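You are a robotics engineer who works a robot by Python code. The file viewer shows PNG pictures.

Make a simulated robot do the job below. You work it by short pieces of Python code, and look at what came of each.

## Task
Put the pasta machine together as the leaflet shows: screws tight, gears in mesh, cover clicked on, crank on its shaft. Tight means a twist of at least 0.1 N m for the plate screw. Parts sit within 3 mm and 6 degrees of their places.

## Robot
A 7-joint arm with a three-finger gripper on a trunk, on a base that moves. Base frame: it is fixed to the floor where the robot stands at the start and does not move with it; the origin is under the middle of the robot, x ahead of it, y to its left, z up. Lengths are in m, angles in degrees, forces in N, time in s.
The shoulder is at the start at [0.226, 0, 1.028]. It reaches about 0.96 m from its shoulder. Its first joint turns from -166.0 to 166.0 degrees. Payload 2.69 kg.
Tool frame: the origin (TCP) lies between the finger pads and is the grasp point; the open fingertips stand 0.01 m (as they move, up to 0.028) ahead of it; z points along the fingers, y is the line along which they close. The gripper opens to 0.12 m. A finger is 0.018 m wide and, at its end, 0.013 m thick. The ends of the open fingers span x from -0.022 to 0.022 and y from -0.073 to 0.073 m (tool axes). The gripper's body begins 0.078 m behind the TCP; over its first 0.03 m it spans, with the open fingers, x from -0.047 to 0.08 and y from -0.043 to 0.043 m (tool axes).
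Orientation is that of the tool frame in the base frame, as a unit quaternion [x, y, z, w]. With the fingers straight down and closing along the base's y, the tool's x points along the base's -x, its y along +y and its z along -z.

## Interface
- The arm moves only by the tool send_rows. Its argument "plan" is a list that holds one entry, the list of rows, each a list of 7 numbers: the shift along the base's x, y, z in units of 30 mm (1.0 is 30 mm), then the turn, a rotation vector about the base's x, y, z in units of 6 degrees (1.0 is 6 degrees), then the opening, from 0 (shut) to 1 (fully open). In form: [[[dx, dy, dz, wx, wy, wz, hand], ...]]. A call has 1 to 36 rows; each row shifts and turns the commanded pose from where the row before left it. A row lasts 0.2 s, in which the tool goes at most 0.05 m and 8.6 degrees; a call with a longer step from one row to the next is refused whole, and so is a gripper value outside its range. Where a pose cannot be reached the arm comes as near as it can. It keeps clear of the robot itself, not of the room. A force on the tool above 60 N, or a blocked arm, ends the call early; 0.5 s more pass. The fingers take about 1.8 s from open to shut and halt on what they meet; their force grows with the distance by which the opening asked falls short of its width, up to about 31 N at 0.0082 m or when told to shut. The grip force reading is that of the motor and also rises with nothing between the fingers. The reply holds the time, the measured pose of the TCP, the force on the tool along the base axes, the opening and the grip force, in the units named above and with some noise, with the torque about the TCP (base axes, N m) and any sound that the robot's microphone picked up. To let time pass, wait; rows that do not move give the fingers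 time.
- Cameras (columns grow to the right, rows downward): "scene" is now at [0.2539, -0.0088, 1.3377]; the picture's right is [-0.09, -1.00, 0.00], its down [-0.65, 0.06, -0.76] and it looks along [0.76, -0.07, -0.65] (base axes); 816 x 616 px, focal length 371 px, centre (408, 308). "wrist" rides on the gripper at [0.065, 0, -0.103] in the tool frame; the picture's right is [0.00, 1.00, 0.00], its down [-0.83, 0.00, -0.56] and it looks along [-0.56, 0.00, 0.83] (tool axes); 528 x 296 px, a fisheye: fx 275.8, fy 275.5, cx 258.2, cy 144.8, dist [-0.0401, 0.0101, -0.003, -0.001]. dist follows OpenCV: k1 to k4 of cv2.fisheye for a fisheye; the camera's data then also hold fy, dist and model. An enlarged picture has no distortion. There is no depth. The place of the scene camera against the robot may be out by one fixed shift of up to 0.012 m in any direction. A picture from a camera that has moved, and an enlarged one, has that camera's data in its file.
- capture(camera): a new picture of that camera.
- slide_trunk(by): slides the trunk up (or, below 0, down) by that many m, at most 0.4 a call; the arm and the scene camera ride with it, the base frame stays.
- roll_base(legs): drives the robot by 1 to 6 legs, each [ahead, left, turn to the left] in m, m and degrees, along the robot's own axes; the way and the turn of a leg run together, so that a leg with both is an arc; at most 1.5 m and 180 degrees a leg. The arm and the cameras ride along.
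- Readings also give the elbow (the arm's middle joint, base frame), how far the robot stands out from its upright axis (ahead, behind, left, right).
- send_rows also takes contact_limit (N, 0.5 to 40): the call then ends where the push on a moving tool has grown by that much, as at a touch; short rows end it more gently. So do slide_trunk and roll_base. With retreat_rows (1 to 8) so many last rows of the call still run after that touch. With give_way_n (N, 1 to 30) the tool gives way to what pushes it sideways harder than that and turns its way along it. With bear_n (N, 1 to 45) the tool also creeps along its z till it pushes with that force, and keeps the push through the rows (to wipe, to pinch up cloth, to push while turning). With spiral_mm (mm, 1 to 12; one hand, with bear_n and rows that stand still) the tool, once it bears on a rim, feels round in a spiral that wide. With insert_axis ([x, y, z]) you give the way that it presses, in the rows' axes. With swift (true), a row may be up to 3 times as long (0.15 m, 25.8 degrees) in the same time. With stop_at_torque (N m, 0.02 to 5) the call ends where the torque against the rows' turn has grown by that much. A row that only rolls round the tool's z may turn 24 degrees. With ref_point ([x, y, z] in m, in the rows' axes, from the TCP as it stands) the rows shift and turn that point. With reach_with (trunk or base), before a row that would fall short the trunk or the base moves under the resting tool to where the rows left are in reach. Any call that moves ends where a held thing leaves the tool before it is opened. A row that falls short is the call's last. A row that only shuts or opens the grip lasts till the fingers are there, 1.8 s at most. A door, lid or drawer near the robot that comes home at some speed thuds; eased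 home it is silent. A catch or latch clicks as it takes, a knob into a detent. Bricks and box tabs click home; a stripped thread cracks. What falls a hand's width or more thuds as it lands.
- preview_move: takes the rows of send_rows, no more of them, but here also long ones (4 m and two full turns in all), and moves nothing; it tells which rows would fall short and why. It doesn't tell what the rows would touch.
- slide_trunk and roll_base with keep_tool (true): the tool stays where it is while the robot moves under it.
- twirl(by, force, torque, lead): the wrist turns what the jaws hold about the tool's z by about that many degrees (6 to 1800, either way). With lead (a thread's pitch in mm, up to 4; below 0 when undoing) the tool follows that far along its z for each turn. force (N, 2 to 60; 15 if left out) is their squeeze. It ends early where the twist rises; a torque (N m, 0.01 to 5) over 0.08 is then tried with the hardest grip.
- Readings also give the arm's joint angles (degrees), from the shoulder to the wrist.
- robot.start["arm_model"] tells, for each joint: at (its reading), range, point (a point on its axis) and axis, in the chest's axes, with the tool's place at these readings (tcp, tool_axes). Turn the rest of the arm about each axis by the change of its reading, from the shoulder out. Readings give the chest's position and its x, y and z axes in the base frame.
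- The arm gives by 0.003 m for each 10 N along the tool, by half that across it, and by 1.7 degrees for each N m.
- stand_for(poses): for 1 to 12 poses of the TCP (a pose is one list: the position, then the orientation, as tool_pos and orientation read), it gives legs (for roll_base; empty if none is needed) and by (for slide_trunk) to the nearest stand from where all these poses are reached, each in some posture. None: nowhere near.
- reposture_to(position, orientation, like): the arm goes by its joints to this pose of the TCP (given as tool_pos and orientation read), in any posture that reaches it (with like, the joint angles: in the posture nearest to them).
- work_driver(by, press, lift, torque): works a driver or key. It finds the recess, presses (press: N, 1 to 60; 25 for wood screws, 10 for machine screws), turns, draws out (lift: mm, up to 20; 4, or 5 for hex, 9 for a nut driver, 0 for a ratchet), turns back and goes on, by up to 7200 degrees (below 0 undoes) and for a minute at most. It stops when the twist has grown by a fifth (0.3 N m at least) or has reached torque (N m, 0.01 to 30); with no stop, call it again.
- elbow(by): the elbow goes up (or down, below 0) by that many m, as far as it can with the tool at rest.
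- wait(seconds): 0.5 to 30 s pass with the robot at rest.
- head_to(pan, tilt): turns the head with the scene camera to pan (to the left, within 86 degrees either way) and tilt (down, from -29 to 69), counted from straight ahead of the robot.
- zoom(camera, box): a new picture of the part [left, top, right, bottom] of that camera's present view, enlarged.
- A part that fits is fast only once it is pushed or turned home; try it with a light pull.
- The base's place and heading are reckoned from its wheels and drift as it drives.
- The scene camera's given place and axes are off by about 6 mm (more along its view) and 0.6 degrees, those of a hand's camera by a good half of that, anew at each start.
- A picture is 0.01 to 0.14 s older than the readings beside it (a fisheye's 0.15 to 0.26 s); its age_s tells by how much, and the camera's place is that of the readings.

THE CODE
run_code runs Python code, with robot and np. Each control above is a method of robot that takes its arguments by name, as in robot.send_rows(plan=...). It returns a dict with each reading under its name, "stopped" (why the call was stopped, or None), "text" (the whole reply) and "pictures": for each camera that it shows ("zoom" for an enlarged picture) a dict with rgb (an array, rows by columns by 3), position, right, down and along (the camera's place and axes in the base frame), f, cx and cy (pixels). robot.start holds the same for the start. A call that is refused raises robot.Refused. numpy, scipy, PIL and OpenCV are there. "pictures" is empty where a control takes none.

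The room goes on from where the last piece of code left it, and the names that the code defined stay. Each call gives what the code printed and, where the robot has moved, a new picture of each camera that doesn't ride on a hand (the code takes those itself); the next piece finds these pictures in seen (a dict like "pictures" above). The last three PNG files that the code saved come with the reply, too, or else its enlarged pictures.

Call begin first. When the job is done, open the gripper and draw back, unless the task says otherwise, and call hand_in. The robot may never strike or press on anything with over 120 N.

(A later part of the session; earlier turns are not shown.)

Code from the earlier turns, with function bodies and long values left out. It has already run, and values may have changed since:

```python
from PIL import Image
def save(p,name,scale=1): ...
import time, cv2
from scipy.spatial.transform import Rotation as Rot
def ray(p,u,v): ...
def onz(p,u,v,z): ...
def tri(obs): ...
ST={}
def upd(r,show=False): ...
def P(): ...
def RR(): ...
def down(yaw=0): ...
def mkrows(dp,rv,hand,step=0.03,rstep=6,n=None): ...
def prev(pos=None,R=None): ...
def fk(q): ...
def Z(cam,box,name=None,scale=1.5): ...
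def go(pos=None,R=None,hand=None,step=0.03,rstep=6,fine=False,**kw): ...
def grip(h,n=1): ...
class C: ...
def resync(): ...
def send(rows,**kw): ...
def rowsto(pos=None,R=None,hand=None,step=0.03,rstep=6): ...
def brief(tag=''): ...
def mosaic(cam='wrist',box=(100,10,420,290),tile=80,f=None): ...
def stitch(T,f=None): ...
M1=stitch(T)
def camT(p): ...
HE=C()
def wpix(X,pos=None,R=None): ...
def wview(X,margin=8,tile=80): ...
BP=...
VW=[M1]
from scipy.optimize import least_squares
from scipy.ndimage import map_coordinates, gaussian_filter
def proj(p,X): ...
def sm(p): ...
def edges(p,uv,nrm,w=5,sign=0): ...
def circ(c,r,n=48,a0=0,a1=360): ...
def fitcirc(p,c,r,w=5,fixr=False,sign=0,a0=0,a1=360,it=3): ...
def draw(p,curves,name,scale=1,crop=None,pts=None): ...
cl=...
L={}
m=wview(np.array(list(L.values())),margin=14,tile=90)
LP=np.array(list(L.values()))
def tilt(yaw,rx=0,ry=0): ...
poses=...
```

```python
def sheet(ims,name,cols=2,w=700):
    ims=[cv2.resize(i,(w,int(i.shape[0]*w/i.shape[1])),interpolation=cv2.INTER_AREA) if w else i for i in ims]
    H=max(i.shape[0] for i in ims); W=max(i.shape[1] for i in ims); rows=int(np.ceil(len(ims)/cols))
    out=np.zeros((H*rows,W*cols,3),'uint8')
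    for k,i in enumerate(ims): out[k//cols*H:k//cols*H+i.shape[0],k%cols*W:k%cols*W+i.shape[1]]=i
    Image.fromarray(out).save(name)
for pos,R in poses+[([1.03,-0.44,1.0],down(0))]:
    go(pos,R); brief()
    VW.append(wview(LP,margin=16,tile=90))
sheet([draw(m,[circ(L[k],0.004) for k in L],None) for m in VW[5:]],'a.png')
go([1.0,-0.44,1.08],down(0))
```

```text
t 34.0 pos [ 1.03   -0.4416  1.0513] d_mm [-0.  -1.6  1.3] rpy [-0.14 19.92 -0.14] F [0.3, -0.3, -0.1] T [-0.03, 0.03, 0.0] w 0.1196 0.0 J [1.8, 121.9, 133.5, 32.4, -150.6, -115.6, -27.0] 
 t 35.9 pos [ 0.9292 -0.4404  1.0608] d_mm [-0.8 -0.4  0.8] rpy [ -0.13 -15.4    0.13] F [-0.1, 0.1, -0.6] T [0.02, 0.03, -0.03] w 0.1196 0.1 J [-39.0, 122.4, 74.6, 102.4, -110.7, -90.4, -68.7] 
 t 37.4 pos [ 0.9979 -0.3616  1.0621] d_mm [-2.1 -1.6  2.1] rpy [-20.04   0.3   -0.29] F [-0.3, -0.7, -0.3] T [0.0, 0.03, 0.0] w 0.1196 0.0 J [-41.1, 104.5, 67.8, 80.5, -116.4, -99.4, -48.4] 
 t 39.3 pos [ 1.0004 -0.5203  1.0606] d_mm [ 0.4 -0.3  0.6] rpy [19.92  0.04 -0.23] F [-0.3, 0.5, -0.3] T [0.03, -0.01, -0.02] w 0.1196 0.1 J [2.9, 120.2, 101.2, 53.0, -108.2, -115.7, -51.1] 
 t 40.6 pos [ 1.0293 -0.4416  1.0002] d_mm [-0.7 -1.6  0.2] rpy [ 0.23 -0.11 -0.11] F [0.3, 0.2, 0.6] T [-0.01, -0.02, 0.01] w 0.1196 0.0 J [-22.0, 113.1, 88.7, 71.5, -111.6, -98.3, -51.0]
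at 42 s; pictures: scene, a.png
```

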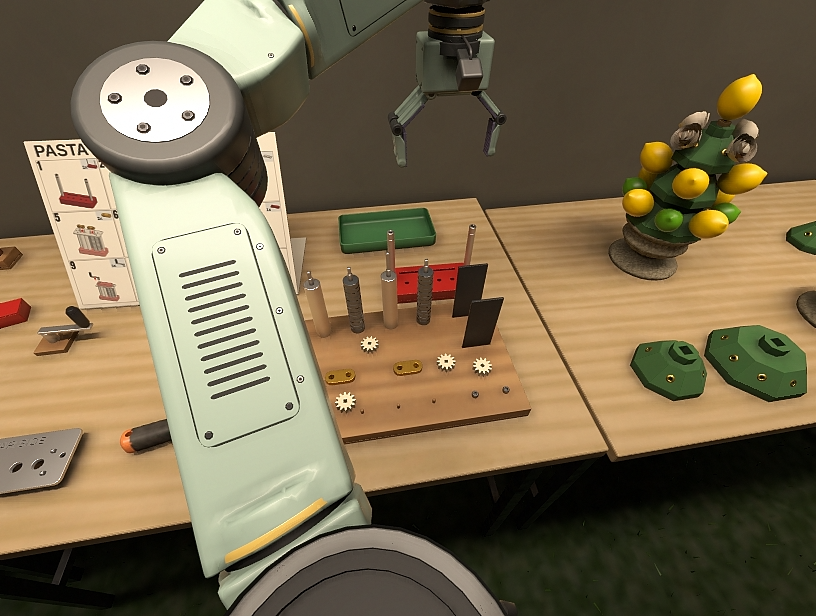

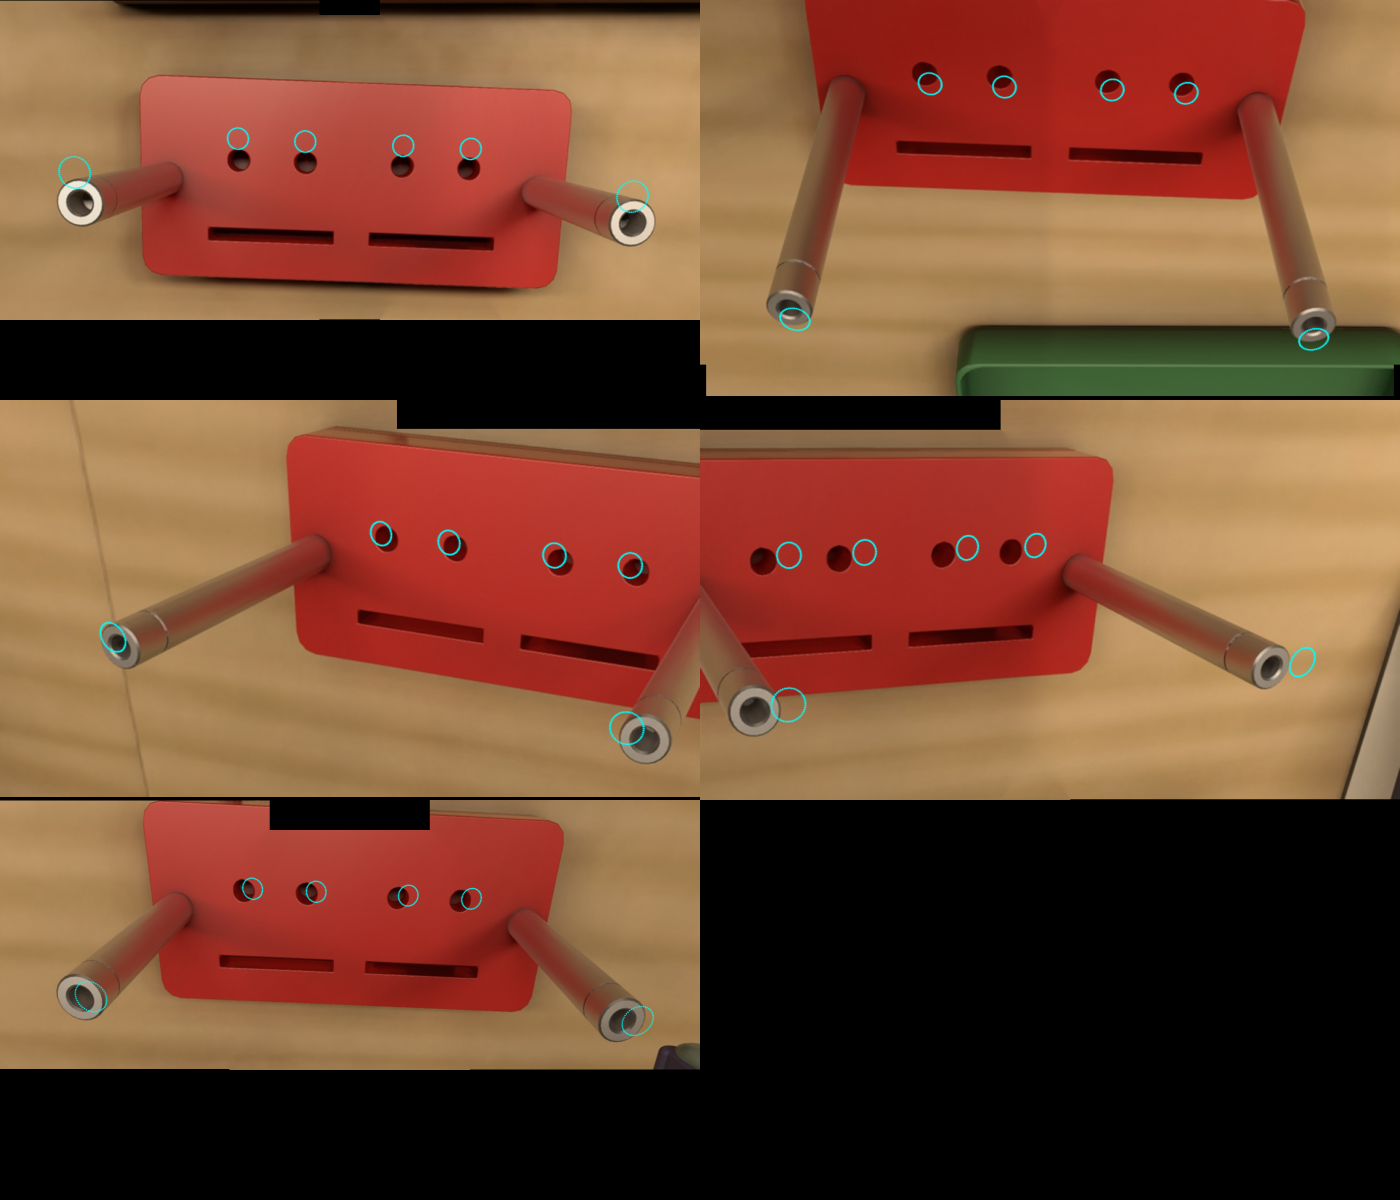

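```python
raw=[{'H4':(239,160),'H3':(305,162),'H2':(402,166),'H1':(469,168),'PR':(79,202),'PL':(632,222)},
{'H4':(225,73),'H3':(300,76),'H2':(408,81),'H1':(483,83),'PR':(89,307),'PL':(613,325)},
{'H4':(386,138),'H3':(455,148),'H2':(560,162),'H1':(635,172),'PR':(117,243),'PL':(645,340)},
{'H4':(63,161),'H3':(138,158),'H2':(243,154),'H1':(310,152),'PR':(53,312),'PL':(571,267)},
{'H4':(244,90),'H3':(307,93),'H2':(398,98),'H1':(460,101),'PR':(79,197),'PL':(623,220)}]
cl=cl[:5]
for m,c in zip(VW[5:],raw):
    s=m['rgb'].shape[1]/700; cl.append({k:(u*s,v*s) for k,(u,v) in c.items()})
OB=[]
for i,(m,c) in enumerate(zip(VW,cl)):
    for k,uv in c.items():
        X=onz(m,*uv,L[k][2]); cc,r,e=fitcirc(m,X,0.0043 if k[0]=='H' else 0.003,w=4)
        q=proj(m,cc)[0]; OB.append((i,k,q,r,e,np.linalg.norm(q-uv)))
for k in L: print(k,[(i,round(r*1000,2),round(e,2),round(float(d),1)) for i,kk,q,r,e,d in OB if kk==k])
names=list(L)
def basepose(m,src):
    if src=='cmd': return m['cmd']
    if src=='meas': return m['meas']
    o,Rc=camT(m); Rt=Rot.from_matrix(Rc)*HE0R.inv(); return o-Rt.apply(HE0t),Rt
HE0R=HE.R; HE0t=HE.t.copy()
def BA(src,sp=0.7,sr=0.15):
    bp=[basepose(m,src) for m in VW]; n=len(VW)
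    def f(x):
        t=HE0t+x[:3]/1000; Rh=HE0R*Rot.from_rotvec(x[3:6],degrees=True); Ls=dict(zip(names,x[6:24].reshape(6,3)/1000)); dv=x[24:].reshape(n,6)
        cams=[]
        for (pp,R),d in zip(bp,dv):
            R2=Rot.from_rotvec(d[3:],degrees=True)*R; cams.append((pp+d[:3]/1000+R2.apply(t),(R2*Rh).as_matrix()))
        res=[]
        for i,k,q,r,e,_ in OB:
            o,Rc=cams[i]; Xc=(Ls[k]-o)@Rc; m=VW[i]
            res+=list((np.array([m['cx'],m['cy']])+m['f']*Xc[:2]/Xc[2]-q)/0.5)
        return np.r_[res,(dv[:,:3]/sp).ravel(),(dv[:,3:]/sr).ravel()]
    x0=np.r_[np.zeros(6),LP.ravel()*1000,np.zeros(6*n)]
    so=least_squares(f,x0,loss='soft_l1'); x=so.x
    cov=np.linalg.inv(so.jac.T@so.jac)
    print(src,'cost',so.cost,'HE',x[:6],'sd',np.sqrt(np.diag(cov))[:6],'pix rms',np.sqrt(np.mean(so.fun[:2*len(OB)]**2))*0.5)
    print(x[6:24].reshape(6,3).round(1)); print(x[24:].reshape(n,6).round(2))
    return x
XB={s:BA(s) for s in('cmd','meas','cam')}
```

```text
H4 [(0, np.float64(4.39), 0.04, 0.6), (1, np.float64(4.37), 0.05, 0.9), (2, np.float64(4.38), 0.05, 1.5), (3, np.float64(4.36), 0.05, 0.2), (4, np.float64(4.43), 0.06, 0.4), (5, np.float64(4.39), 0.06, 0.8), (6, np.float64(4.31), 0.04, 1.5), (7, np.float64(4.36), 0.03, 2.0), (8, np.float64(4.29), 0.04, 1.0), (9, np.float64(4.35), 0.05, 2.3)]
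H3 [(0, np.float64(4.34), 0.04, 1.1), (1, np.float64(4.35), 0.07, 1.2), (2, np.float64(4.36), 0.07, 0.4), (3, np.float64(4.35), 0.07, 0.5), (4, np.float64(4.38), 0.06, 0.4), (5, np.float64(4.35), 0.06, 1.7), (6, np.float64(4.27), 0.05, 1.7), (7, np.float64(4.34), 0.06, 1.1), (8, np.float64(4.25), 0.04, 2.1), (9, np.float64(4.32), 0.07, 2.3)]
H2 [(0, np.float64(4.36), 0.06, 1.9), (1, np.float64(4.35), 0.06, 1.5), (2, np.float64(4.41), 0.05, 1.1), (3, np.float64(4.35), 0.07, 0.6), (4, np.float64(4.38), 0.05, 0.8), (5, np.float64(4.35), 0.05, 0.9), (6, np.float64(4.31), 0.07, 0.9), (7, np.float64(4.36), 0.07, 1.1), (8, np.float64(4.28), 0.04, 1.3), (9, np.float64(4.34), 0.06, 1.1)]
H1 [(0, np.float64(4.39), 0.05, 0.8), (1, np.float64(4.37), 0.06, 0.4), (2, np.float64(4.42), 0.04, 0.5), (3, np.float64(4.36), 0.04, 0.7), (4, np.float64(4.4), 0.04, 0.9), (5, np.float64(4.37), 0.04, 1.6), (6, np.float64(4.31), 0.04, 2.7), (7, np.float64(4.4), 0.05, 1.9), (8, np.float64(4.28), 0.03, 1.1), (9, np.float64(4.35), 0.03, 1.0)]
PR [(0, np.float64(3.66), 0.02, 4.3), (1, np.float64(3.62), 0.01, 2.3), (2, np.float64(3.58), 0.01, 1.3), (3, np.float64(3.61), 0.01, 0.9), (5, np.float64(3.58), 0.01, 2.5), (6, np.float64(3.03), 0.03, 2.0), (7, np.float64(3.11), 0.06, 7.2), (8, np.float64(3.55), 0.01, 2.8), (9, np.float64(3.59), 0.01, 4.1)]
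PL [(0, np.float64(3.2), 0.1, 2.0), (1, np.float64(3.61), 0.01, 3.4), (3, np.float64(3.61), 0.01, 1.2), (4, np.float64(3.6), 0.01, 1.4), (5, np.float64(3.56), 0.01, 2.4), (6, np.float64(3.0), 0.03, 0.8), (7, np.float64(3.63), 0.01, 1.4), (8, np.float64(3.0), 0.09, 1.0), (9, np.float64(3.56), 0.01, 3.7)]
cmd cost 38.73430607238892 HE [ 1.2917  4.8264  5.8104 -0.0348  0.2171 -0.0077] sd [0.9606 0.6106 2.5766 0.1308 0.1465 0.2005] pix rms 0.17187007185936273
[[1015.4 -479.4  805.4]
 [1016.5 -452.6  805.5]
 [1018.  -413.6  805.8]
 [1018.9 -386.8  806. ]
 [1022.  -508.4  925.4]
 [1027.7 -358.6  926.1]]
[[ 0.23  0.08 -0.1  -0.09  0.1  -0.09]
 [-1.24  1.5   0.83 -0.19  0.37  0.18]
 [-0.08 -0.2   0.36 -0.13 -0.15  0.66]
 [ 0.17  1.49 -1.21  0.23  0.03 -0.68]
 [-0.08  0.1  -1.66  0.21 -0.06 -0.55]
 [ 0.35 -1.74  0.08  0.01  0.06 -0.15]
 [-0.51 -0.09  0.39 -0.08 -0.24 -0.07]
 [-1.32 -0.41  0.52  0.09  0.11  0.1 ]
 [ 0.67  0.09  0.32  0.03 -0.01  0.03]
 [ 1.31 -0.26 -1.42  0.01 -0.1   0.15]]
meas cost 36.14461461505327 HE [ 0.4283  4.6538  7.0118 -0.0263  0.2241 -0.1049] sd [0.8019 0.6111 2.2089 0.1129 0.1517 0.204 ] pix rms 0.15466130380304904
[[1015.1 -480.5  808. ]
 [1016.2 -453.9  808. ]
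 [1017.7 -415.2  808. ]
 [1018.7 -388.6  808.1]
 [1021.6 -509.2  927.2]
 [1027.5 -360.3  927. ]]
[[ 0.55  0.88 -0.13 -0.   -0.04 -0.06]
 [-1.77  0.36  0.28 -0.    0.25  0.08]
 [ 0.16 -0.1   1.58 -0.04 -0.02  0.76]
 [-0.45  0.09 -1.2  -0.07 -0.02 -0.84]
 [ 0.12  0.01 -1.24  0.05 -0.13 -0.83]
 [-0.15 -1.15  0.04  0.09  0.13 -0.2 ]
 [-0.15 -0.84  0.49  0.03  0.09 -0.11]
 [-0.05  0.14 -0.21  0.06 -0.25  0.34]
 [ 0.05  0.02  0.43  0.06  0.01  0.19]
 [ 1.26  0.1  -0.16 -0.2  -0.    0.21]]
cam cost 44.439439799592556 HE [2.179  5.0552 6.6534 0.004  0.0813 0.2279] sd [0.8964 0.6387 2.5503 0.1253 0.1569 0.2121] pix rms 0.16444391750083198
[[1013.5 -481.1  805.3]
 [1014.7 -454.3  805.2]
 [1016.3 -415.4  805.2]
 [1017.4 -388.6  805.3]
 [1020.1 -510.1  925.2]
 [1026.5 -360.3  925. ]]
[[ 0.22  0.73 -1.99 -0.05  0.08 -0.09]
 [-0.81 -1.14 -0.3  -0.02  0.25  0.01]
 [-0.2  -0.38  1.01 -0.08  0.    0.78]
 [ 0.08  1.23 -0.23 -0.03 -0.09 -0.94]
 [ 0.2   0.07 -1.14  0.11 -0.23 -0.82]
 [-0.57 -2.35  0.45  0.08  0.2  -0.15]
 [ 0.18 -0.43  1.23 -0.04  0.02 -0.02]
 [-0.36  0.62 -0.16  0.12 -0.17  0.34]
 [ 0.17 -0.4   1.15  0.06 -0.01  0.15]
 [ 2.2   2.11 -0.27 -0.05  0.02  0.13]]
at 42 s; pictures: none, as the robot has not moved
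```

```python
HE.t=HE0t+np.array([1.0,4.8,6.0])/1000; HE.R=HE0R*Rot.from_rotvec([-0.03,0.2,-0.05],degrees=True)
def setcam(p,pos=None,R=None):
    if pos is None: pos,R=p['cmd']
    p['position']=pos+R.apply(HE.t); M=(R*HE.R).as_matrix(); p['right'],p['down'],p['along']=M[:,0],M[:,1],M[:,2]; return p
def intool(p):
    return setcam(dict(p),np.zeros(3),Rot.identity())
go([0.93,-0.44,1.08],down(0))
FV=[]
for h,box in [(0.75,(110,60,410,240)),(0.45,(160,50,360,230)),(0.2,(170,50,350,230))]:
    grip(h); upd(robot.wait(seconds=0.5)); brief()
    m=stitch(mosaic('wrist',box,100)); m['w']=ST['grip_width']; FV.append(m); print(m['rgb'].shape)
for m,n in zip(FV,'abc'):
    im=np.clip(255*(m['rgb']/255.)**0.55,0,255).astype('uint8'); Image.fromarray(im).save(n+'.png')
```

```text
NOTE: ['mean force: [-0.03, 0.07, -0.07]']
 t 44.0 pos [ 0.9299 -0.4414  1.0792] d_mm [-0.1 -1.4 -0.8] rpy [ 0.   -0.11  0.  ] F [0.4, 0.3, 0.0] T [-0.02, 0.0, 0.03] w 0.0893 0.1 J [-30.8, 117.8, 74.5, 86.9, -117.8, -105.0, -63.5] 
(938, 1500, 3)
  NOTE: ['mean force: [0.07, 0.04, -0.06]']
 t 45.5 pos [ 0.9298 -0.4414  1.0791] d_mm [-0.2 -1.4 -0.9] rpy [ 0.   -0.11  0.  ] F [-0.3, 0.9, 0.5] T [-0.03, 0.01, -0.01] w 0.0535 0.1 J [-30.8, 117.8, 74.5, 86.9, -117.8, -105.0, -63.5] 
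(956, 1062, 3)
  NOTE: ['mean force: [0.04, 0.0, 0.0]']
 t 46.8 pos [ 0.9298 -0.4414  1.0791] d_mm [-0.2 -1.4 -0.9] rpy [ 0.   -0.11  0.  ] F [-1.0, 0.4, -0.1] T [0.0, -0.01, -0.01] w 0.0234 0.0 J [-30.8, 117.8, 74.5, 86.9, -117.8, -105.0, -63.5] 
(957, 959, 3)
at 47 s; pictures: scene, a.png, b.png, c.png
```

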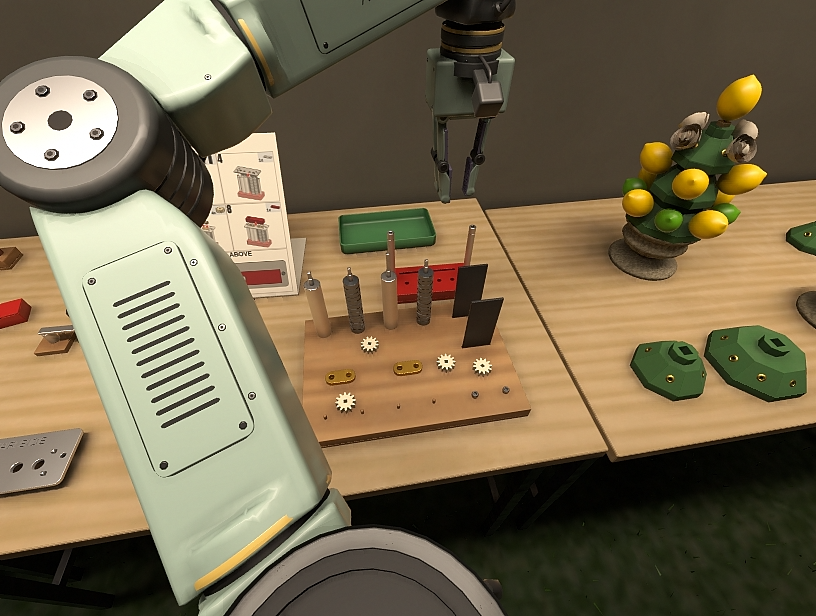

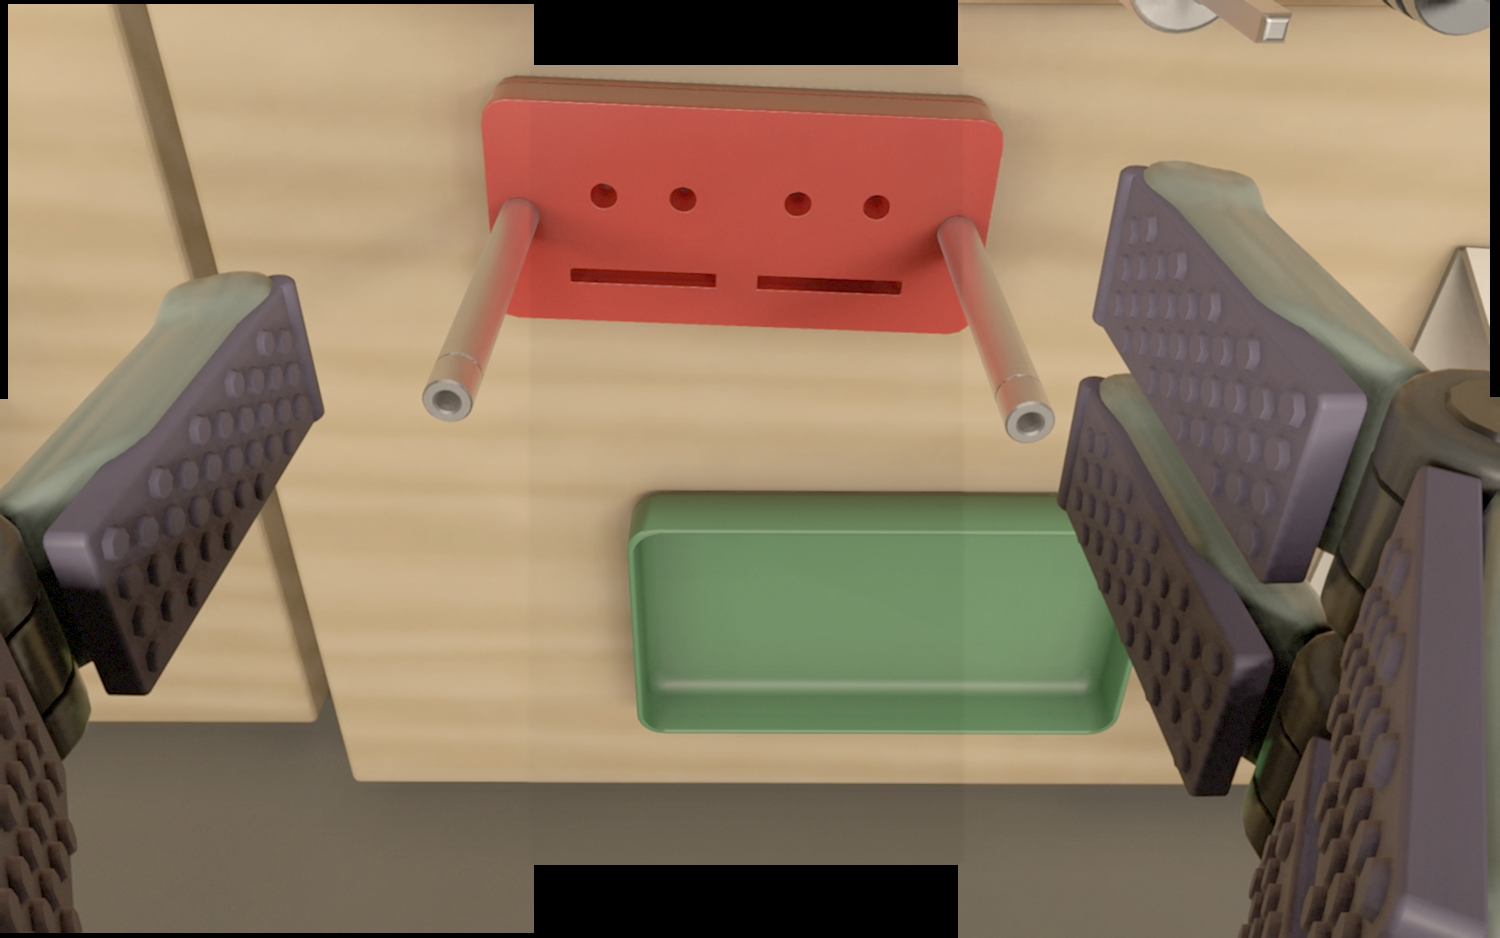

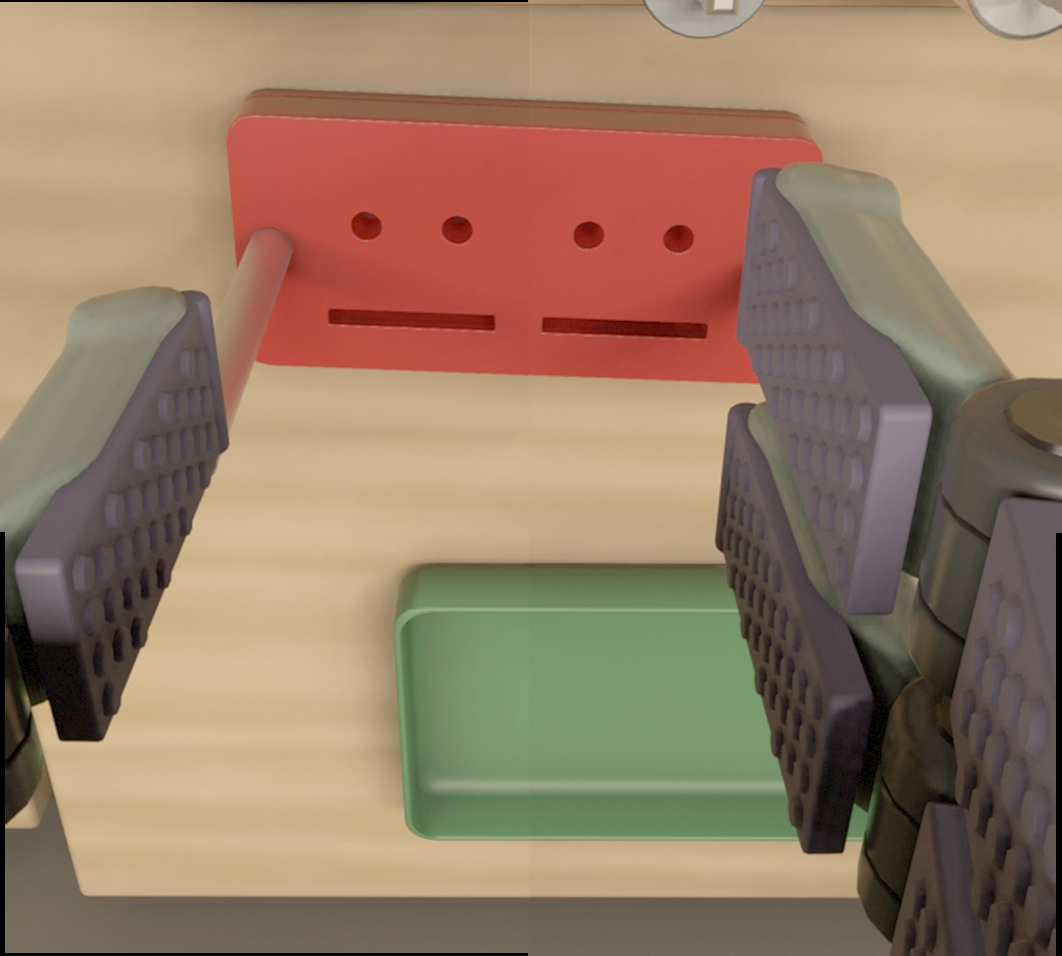

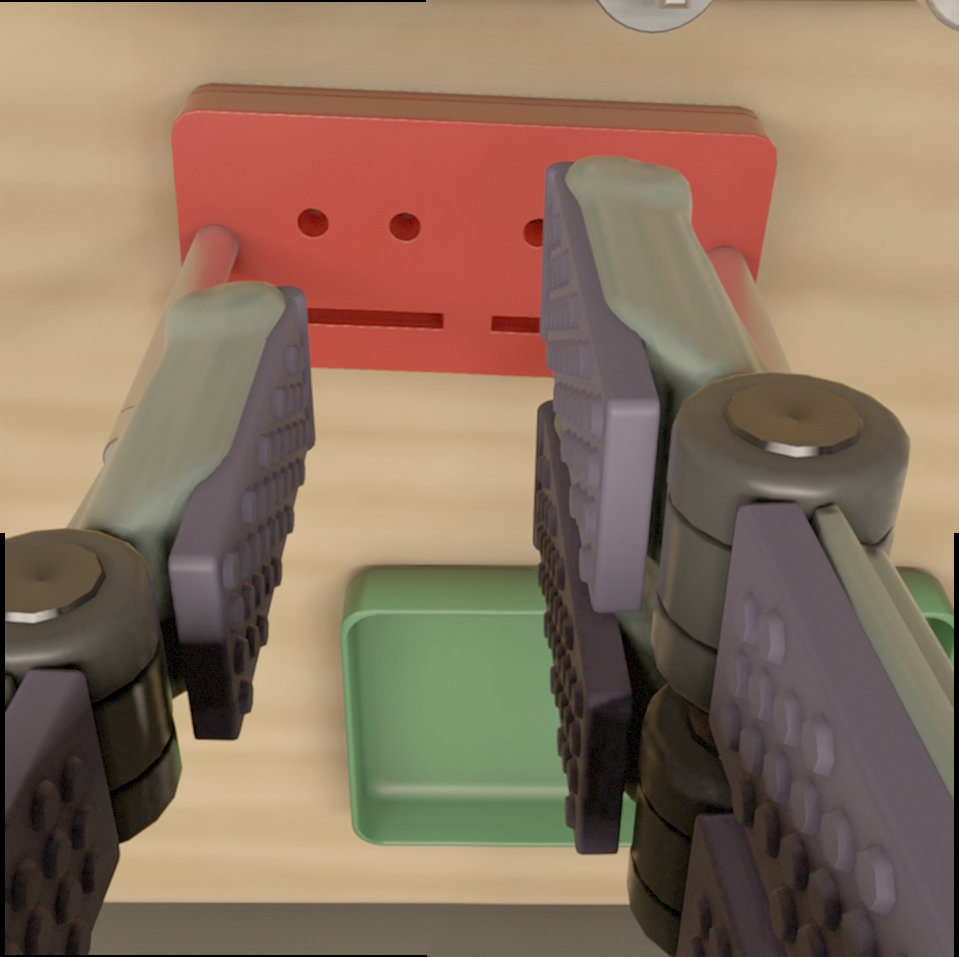

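```python
# tip corners: single finger near(+x), far(-x); pair near finger (near, far), far finger (near, far)
cor=[[(294,277),(325,415),(1122,168),(1093,322),(1080,379),(1057,505)],
[(208,293),(229,447),(754,170),(737,341),(730,405),(715,547)],
[(305,288),(315,445),(547,164),(540,336),(538,403),(533,545)]]
for m,c in zip(FV,cor):
    q=intool(m); print('w',m['w'])
    for j,uv in enumerate(c):
        o,d=ray(q,*uv); y=(m['w']/2+0.0006)*(-1 if j<2 else 1); X=o+d*(y-o[1])/d[1]; print('  ',j,(X*1000).round(1))
def f(x):
    ty,dl=x[:2]; zs=x[2:5]; xs=x[5:]
    res=[]
    for m,c,z in zip(FV,cor,zs):
        q=intool(m); q['position']=q['position']+[0,ty/1000,0]
        X=np.array([[xs[j],(m['w']*500+dl)*(-1 if j<2 else 1),z] for j in range(6)])/1000
        res+=list((proj(q,X)-np.array(c)).ravel())
    return np.array(res)
so=least_squares(f,[0,0.5,20,25,27,9,-9,22,4,-4,-22]); print(so.x,so.fun.round(1))
```

```text
w 0.0893
   0 [  8.1 -45.3  22.7]
   1 [-10.4 -45.3  22.4]
   2 [22.5 45.3 18.9]
   3 [ 4.6 45.3 18.5]
   4 [-3.2 45.3 19.2]
   5 [-21.2  45.3  18.6]
w 0.0535
   0 [  7.3 -27.4  30.3]
   1 [-11.3 -27.4  30. ]
   2 [22.7 27.4 24.6]
   3 [ 5.  27.4 24.1]
   4 [-2.6 27.4 24.3]
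   5 [-21.1  27.4  24.4]
w 0.0234
   0 [  5.3 -12.3  35.5]
   1 [-13.8 -12.3  34.5]
   2 [23.9 12.3 21.8]
   3 [ 5.9 12.3 23. ]
   4 [-1.4 12.3 22.4]
   5 [-19.   12.3  22.2]
[ -0.7051   0.1572  19.636   25.7334  26.3212   9.481   -8.7071  22.2726   4.1495  -3.5156 -21.9779] [-1.   0.4  0.2  0.6  0.  -0.2 -0.9 -0.9  0.8  0.1 -0.7 -0.2 -0.  -0.4  0.5 -0.1  0.4  0.2 -0.4 -0.1 -0.1  0.7  0.2 -0.2 -0.4  0.3  0.7 -0.6 -0.3
  0.   0.5  0.7  0.2 -0.6  0.   0.3]
at 47 s; pictures: none, as the robot has not moved
```

```python
HE.t=HE0t+np.array([0.7,4.1,6.6])/1000
def wv(X,margin=10,tile=90):
    return setcam(wview(np.atleast_2d(X),margin,tile))
grip(1.0)
RP=np.array([[0.9,-0.22,0.80],[0.9,-0.53,0.80],[0.92,-0.24,0.95],[0.92,-0.53,0.93],[0.83,-0.53,0.8]])
go([0.93,-0.38,1.12],down(0)); brief()
A1=wv(RP,margin=5,tile=100); save(A1,'a.png',1)
go([0.82,-0.38,1.08],down(0)); brief()
A2=wv(RP,margin=5,tile=100); save(A2,'b.png',1)
print(A1['rgb'].shape,A2['rgb'].shape)
```

```text
NOTE: ['mean force: [-0.11, -0.09, -0.02]']
 t 49.5 pos [ 0.9272 -0.3824  1.1197] d_mm [-2.8 -2.4 -0.3] rpy [-0.11 -0.23  0.  ] F [0.1, -0.1, 0.1] T [0.0, 0.02, -0.02] w 0.12 0.1 J [-38.0, 119.2, 69.4, 85.5, -119.4, -109.9, -57.9] 
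 t 50.7 pos [ 0.819  -0.3796  1.0787] d_mm [-1.   0.4 -1.3] rpy [-0.12 -0.46  0.12] F [0.5, 0.1, 0.3] T [0.02, 0.03, 0.03] w 0.12 0.0 J [-50.3, 117.8, 61.4, 110.8, -126.6, -103.2, -71.8] 
(541, 1354, 3) (663, 1381, 3)
at 51 s; pictures: scene, a.png, b.png
```

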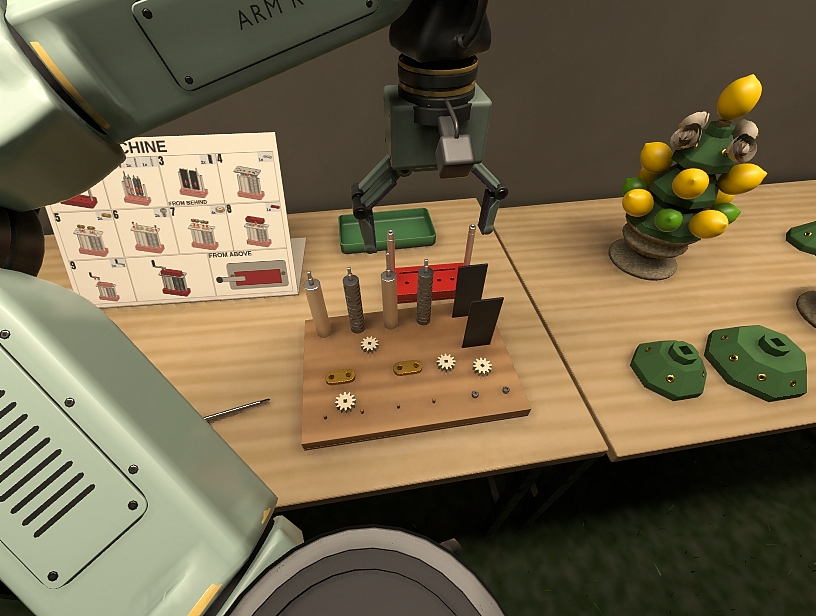

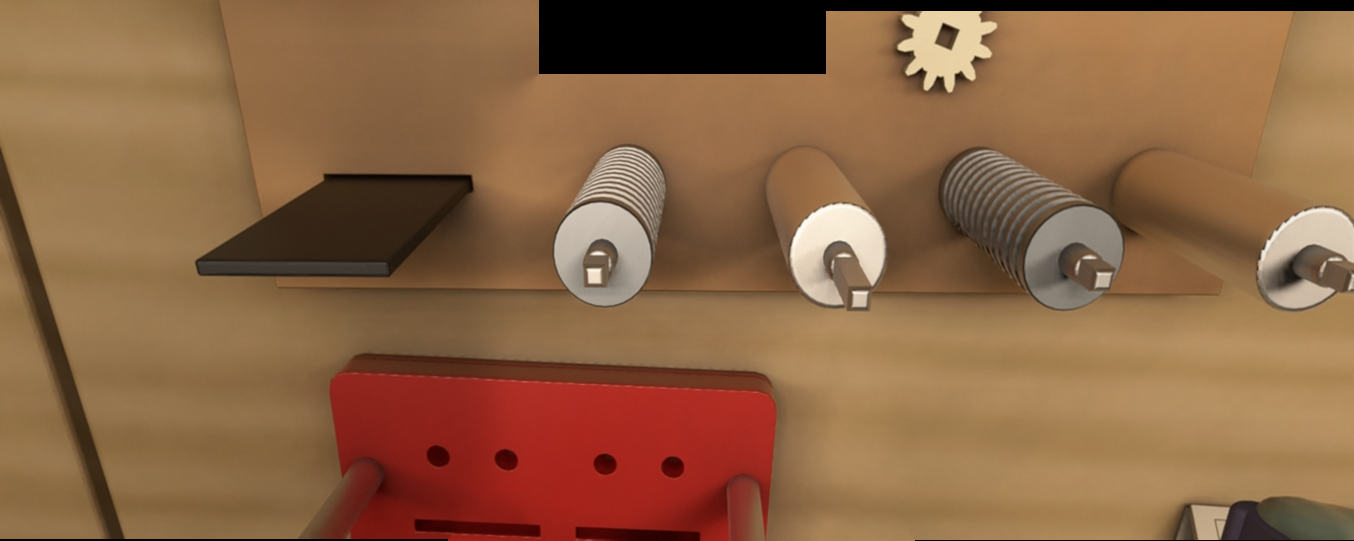

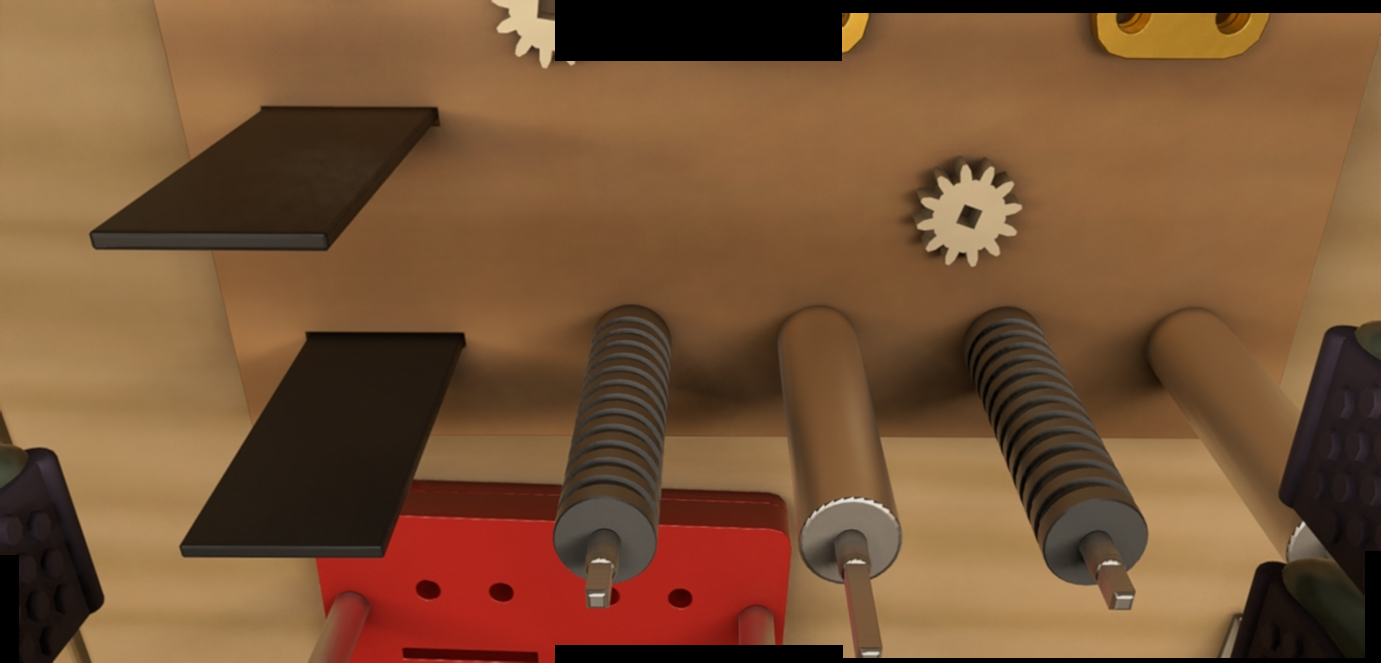

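```python
for m in VW: setcam(m)
def T(name,*obs):
    X,res=tri(obs); print(name,(X*1000).round(1),[float(r) for r in res]); return X
T('H4',(A1,438,456),(A2,428,589)); T('H1',(A1,672,467),(A2,680,598))
tipC2=T('tip C2',(A1,595,275),(A2,597,600))
tipD=T('tip D',(A1,858,299),(A2,871,652))
tipC1=T('tip C1',(A1,1102,280),(A2,1122,603))
topC2=T('top C2',(A1,603,254),(A2,605,541))
topD=T('top D',(A1,838,255),(A2,851,541))
topC1=T('top C1',(A1,1073,258),(A2,1094,541))
T('scr far top a',(A1,199,267),(A2,182,551)); T('scr far top b',(A1,389,269),(A2,383,552))
T('scr far bot a',(A1,324,175),(A2,306,332)); T('scr far bot b',(A1,472,176),(A2,464,333))
T('gear',(A1,947,36),(A2,969,216))
T('tray corner',(A1,277,288),(M1,1,1)) if False else None
for m in (A1,A2):
    for X in (topC2,topD,topC1): 
        c,r,e=fitcirc(m,X,0.0125,w=5); print((c*1000).round(1),round(r*1000,2),round(e,3))
print(fitcirc(A1,onz(A1,1318,258,topD[2]),0.0125))
```

```text
H4 [1021.9 -484.3  788.2] [1.85, 1.85]
H1 [1026.9 -387.9  787.2] [1.81, 1.81]
tip C2 [ 920.5 -402.2  939.8] [1.62, 1.62]
tip D [ 922. -340.  958.] [1.14, 1.14]
tip C1 [ 921.5 -278.6  939.7] [1.36, 1.36]
top C2 [ 920.6 -402.2  913.8] [1.68, 1.68]
top D [ 920.9 -340.2  913.4] [1.48, 1.48]
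top C1 [ 921.8 -277.8  912. ] [1.62, 1.62]
scr far top a [ 924.1 -509.7  913. ] [1.86, 1.86]
scr far top b [ 924.6 -459.2  912.7] [1.55, 1.55]
scr far bot a [ 917.8 -511.9  786.8] [2.05, 2.05]
scr far bot b [ 918.1 -458.7  786.9] [2.06, 2.06]
gear [ 875.1 -295.1  796. ] [1.83, 1.83]
[ 921.  -400.6  913.8] 12.68 0.023
[ 921.  -338.7  913.4] 12.44 0.067
[ 922.  -275.9  912. ] 12.76 0.03
[ 921.  -403.9  913.8] 12.8 0.056
[ 921.2 -341.7  913.4] 12.93 0.045
[ 922.1 -279.2  912. ] 13.26 0.03
(array([ 0.9217, -0.2144,  0.9134]), np.float64(0.012462418890442573), 0.062417411871748964)
at 51 s; pictures: none, as the robot has not moved
```

```python
def ortho(p,c,half=(0.05,0.09),res=0.0002,yaw=0,name=None,grid=0.01,gamma=1):
    # top view: image up = +u (x), image left = +v (y)
    hu,hv=half; nu,nv=int(2*hu/res),int(2*hv/res)
    u=hu-(np.arange(nu)+.5)*res; v=hv-(np.arange(nv)+.5)*res
    U,V=np.meshgrid(u,v,indexing='ij'); Rz=Rot.from_euler('z',yaw,degrees=True)
    X=np.array(c)+Rz.apply(np.c_[U.ravel(),V.ravel(),0*U.ravel()])
    uv=(proj(p,X)-0.5).astype(np.float32)
    im=cv2.remap(np.asarray(p['rgb']).astype('uint8'),uv[:,0].reshape(nu,nv),uv[:,1].reshape(nu,nv),cv2.INTER_CUBIC)
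    if gamma!=1: im=np.clip(255*(im/255.)**gamma,0,255).astype('uint8')
    if grid:
        ov=im.copy()
        for g in np.arange(-int(hu/grid),int(hu/grid)+1)*grid:
            y=int(round((hu-g)/res-.5)); cv2.line(ov,(0,y),(nv,y),(0,255,255),1); cv2.putText(im,'%g'%round(g*1000,1),(2,y-2),0,0.4,(0,255,255),1); cv2.putText(ov,'%g'%round(g*1000,1),(2,y-2),0,0.4,(0,255,255),1)
        for g in np.arange(-int(hv/grid),int(hv/grid)+1)*grid:
            x=int(round((hv-g)/res-.5)); cv2.line(ov,(x,0),(x,nu),(0,255,255),1); cv2.putText(im,'%g'%round(g*1000,1),(x+2,12),0,0.4,(0,255,255),1); cv2.putText(ov,'%g'%round(g*1000,1),(x+2,12),0,0.4,(0,255,255),1)
        im=cv2.addWeighted(im,0.75,ov,0.25,0)
    if name: Image.fromarray(im).save(name)
    return im
def seg(a,b,step=0.002):
    a=np.array(a,float);b=np.array(b,float); n=max(2,int(np.linalg.norm(b-a)/step)); 
    return a+(b-a)*((np.arange(n)+.5)/n)[:,None]
def segn(a,b,n):
    a=np.array(a,float);b=np.array(b,float); return a+(b-a)*((np.arange(n)+.5)/n)[:,None]
def efit(projfun,pics,x0,sig,ws=(8,4,2.5,2),masks=None,minS=12,verbose=False,pxs=0.4):
    # projfun(x)-> list per view of list of (N,2) curves; sig: prior sd (inf: free)
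    x0=np.array(x0,float); x=x0.copy(); sig=np.array(sig,float)
    for w in ws:
        cur=projfun(x); data=[]
        for vi,(p,cs) in enumerate(zip(pics,cur)):
            uv=np.vstack(cs); tg=np.vstack([np.gradient(c,axis=0) for c in cs]); n=np.c_[-tg[:,1],tg[:,0]]; n/=np.linalg.norm(n,axis=1)[:,None]+1e-12
            H,W=p['rgb'].shape[:2]
            e,s=edges(p,uv,n,w)
            ok=(s>minS)&(uv[:,0]>w)&(uv[:,0]<W-w)&(uv[:,1]>w)&(uv[:,1]<H-w)
            if masks is not None and masks[vi] is not None: ok&=masks[vi](p,e,n)
            data.append((e,n,ok))
        def f(x):
            r=[(((np.vstack(cs)-e)*n).sum(1))[ok] for cs,(e,n,ok) in zip(projfun(x),data)]
            r=np.concatenate(r); sc=max(pxs,w/5)
            r=np.sign(r)*np.sqrt(np.log1p((r/sc)**2))*0.5
            return np.r_[r,(x-x0)/sig]
        so=least_squares(f,x,x_scale='jac',diff_step=None,max_nfev=30); x=so.x
    r=np.concatenate([(((np.vstack(cs)-e)*n).sum(1))[ok] for cs,(e,n,ok) in zip(projfun(x),data)])
    try: sd=np.sqrt(np.diag(np.linalg.inv(so.jac.T@so.jac)))
    except Exception: sd=None
    info=dict(n=len(r),inl=int((abs(r)<1).sum()),med=float(np.median(abs(r))) if len(r) else None,sd=sd,data=data)
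    return x,info
def campert(p,d,about=None):
    # d: 3 mm + 3 deg, perturbation of the tool pose (about TCP)
    q=dict(p); o,Rc=camT(p); a=p['cmd'][0] if about is None else about
    Rd=Rot.from_rotvec(d[3:6],degrees=True); q['position']=a+Rd.apply(o-a)+np.array(d[:3])/1000
    M=Rd.as_matrix()@Rc; q['right'],q['down'],q['along']=M[:,0],M[:,1],M[:,2]; return q
m=VW[9]; dv=XB['cmd'][24:].reshape(-1,6)
q=campert(m,dv[9]); ortho(q,[1.02485,-0.4335,0.8057],(0.05,0.095),0.00015,-2.18,'a.png')
```

```text
at 51 s; pictures: a.png
```

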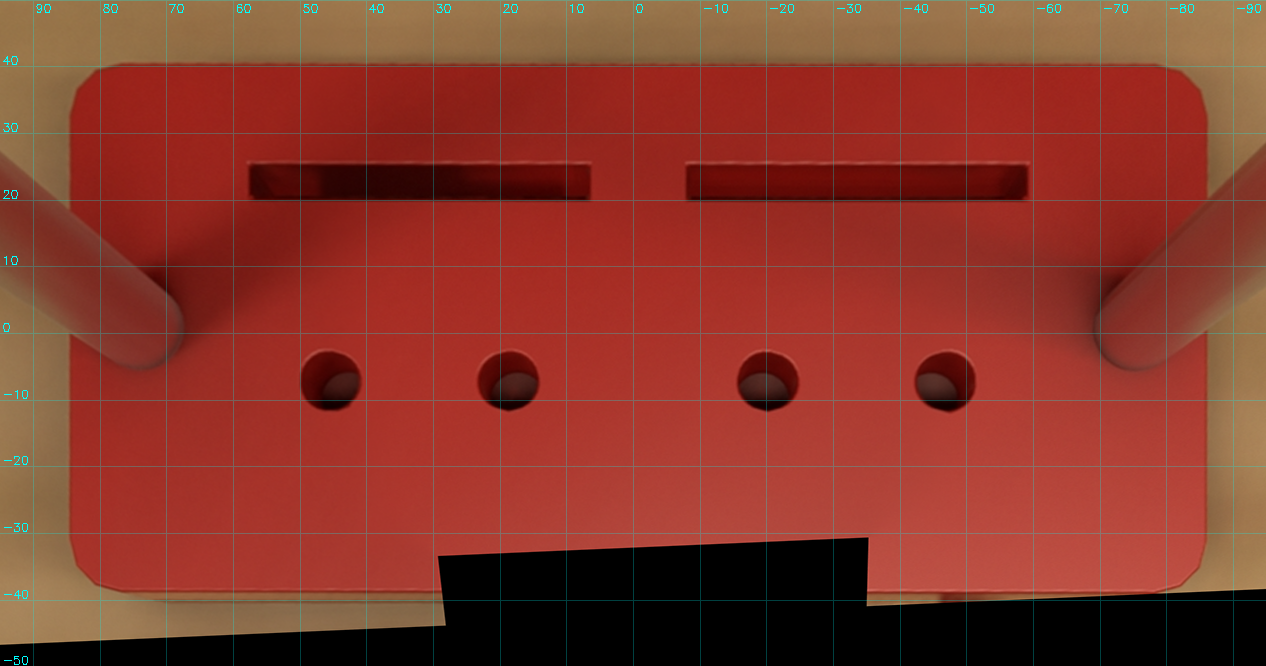

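```python
# dims: hu, hv1, hv2, hr, su0, su1, sv0, sv1, ou, ov, pv, ph, pr
D0=np.array([-8,19.4,46.2,4.4,19.1,24.8,7.1,58.5,39.6,85.4,75,120,3.6])
def base_curves(D,posts=True,holes=(0,1,2,3),slots=(0,1),outline=True):
    hu,h1,h2,hr,s0,s1,sv0,sv1,ou,ov,pv,ph,pr=np.array(D)/1000; cs=[]
    for i,v in enumerate((h2,h1,-h1,-h2)):
        if i in holes: cs.append(circ([hu,v,0],hr,28))
    for i,s in enumerate((1,-1)):
        if i in slots:
            cs+=[segn([s0,s*(sv0+.001),0],[s0,s*(sv1-.001),0],16),segn([s1,s*(sv0+.001),0],[s1,s*(sv1-.001),0],16),segn([s0+.001,s*sv0,0],[s1-.001,s*sv0,0],4),segn([s0+.001,s*sv1,0],[s1-.001,s*sv1,0],4)]
        if outline:
            cs+=[segn([s*ou,-ov+.01,0],[s*ou,ov-.01,0],40),segn([-ou+.01,s*ov,0],[ou-.01,s*ov,0],20)]
        if posts: cs.append(circ([0,s*pv,ph],pr,40))
    return cs
def place(cs,pos,R): 
    M=R.as_matrix(); return [c@M.T+pos for c in cs]
def Rz(a): return Rot.from_euler('z',a,degrees=True)
def projs(p,cs):
    n=np.cumsum([len(c) for c in cs])[:-1]; return np.split(proj(p,np.vstack(cs)),n)
# start each view from its point fit
PV=[]
for i,m in enumerate(VW):
    Lw={k:XB['cmd'][6:24].reshape(6,3)[j]/1000 for j,k in enumerate(names)}
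    ob=[(k,q) for ii,k,q,*_ in OB if ii==i]
    so=least_squares(lambda d:np.r_[np.concatenate([proj(campert(m,d),Lw[k])[0]-q for k,q in ob])/0.5,d[:3]/1.0,d[3:]/0.4],np.zeros(6)); PV.append(so.x)
def pf(x):
    D=x[:13].copy(); D[10]=75; cs=place(base_curves(D),x[13:16]/1000,Rz(x[16]))
    return [projs(campert(m,x[17+6*i:23+6*i]),cs) for i,m in enumerate(VW)]
x0=np.r_[D0,1024.85,-433.5,805.7,-2.18,np.ravel(PV)]
t0=time.time()
x,info=efit(pf,VW,x0,np.r_[[2]*13,5,5,5,2,np.tile([1,1,1,.3,.3,.8],len(VW))],ws=(4,2.5,2))
print(time.time()-t0,x[:17].round(2),{k:info[k] for k in('n','inl','med')}); print(x[17:].reshape(-1,6).round(2))
DB=x[:13].copy(); DB[10]=75; BASE=C(); BASE.p=x[13:16]/1000; BASE.yaw=x[16]
draw(campert(VW[1],x[23:29]),place(base_curves(DB),BASE.p,Rz(BASE.yaw)),'a.png',1.4)
```

```text
6.4020655155181885 [  -8.12   19.53   46.42    4.52   19.09   24.51    7.24   58.73   39.68   85.82   75.    120.75    3.73 1024.35 -433.58  804.85   -2.38] {'n': 3513, 'inl': 3441, 'med': 0.16524317508919892}
[[-0.11  0.34  1.15 -0.04  0.38 -0.01]
 [-1.66  2.23  1.63 -0.2   0.63  0.01]
 [ 0.41  0.73  1.85 -0.18 -0.04  0.55]
 [ 0.38  2.34 -0.23  0.26  0.26 -0.85]
 [-0.99 -0.26 -1.2   0.09  0.19 -0.82]
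 [ 0.14 -1.13  0.98  0.01  0.31 -0.37]
 [-1.68  0.56  0.74 -0.06 -0.08 -0.08]
 [-1.84  0.65  1.04  0.14  0.32 -0.09]
 [ 0.5   0.89  0.45 -0.03  0.29 -0.03]
 [ 0.55  0.19 -0.74  0.07  0.16  0.02]]
at 51 s; pictures: a.png
```

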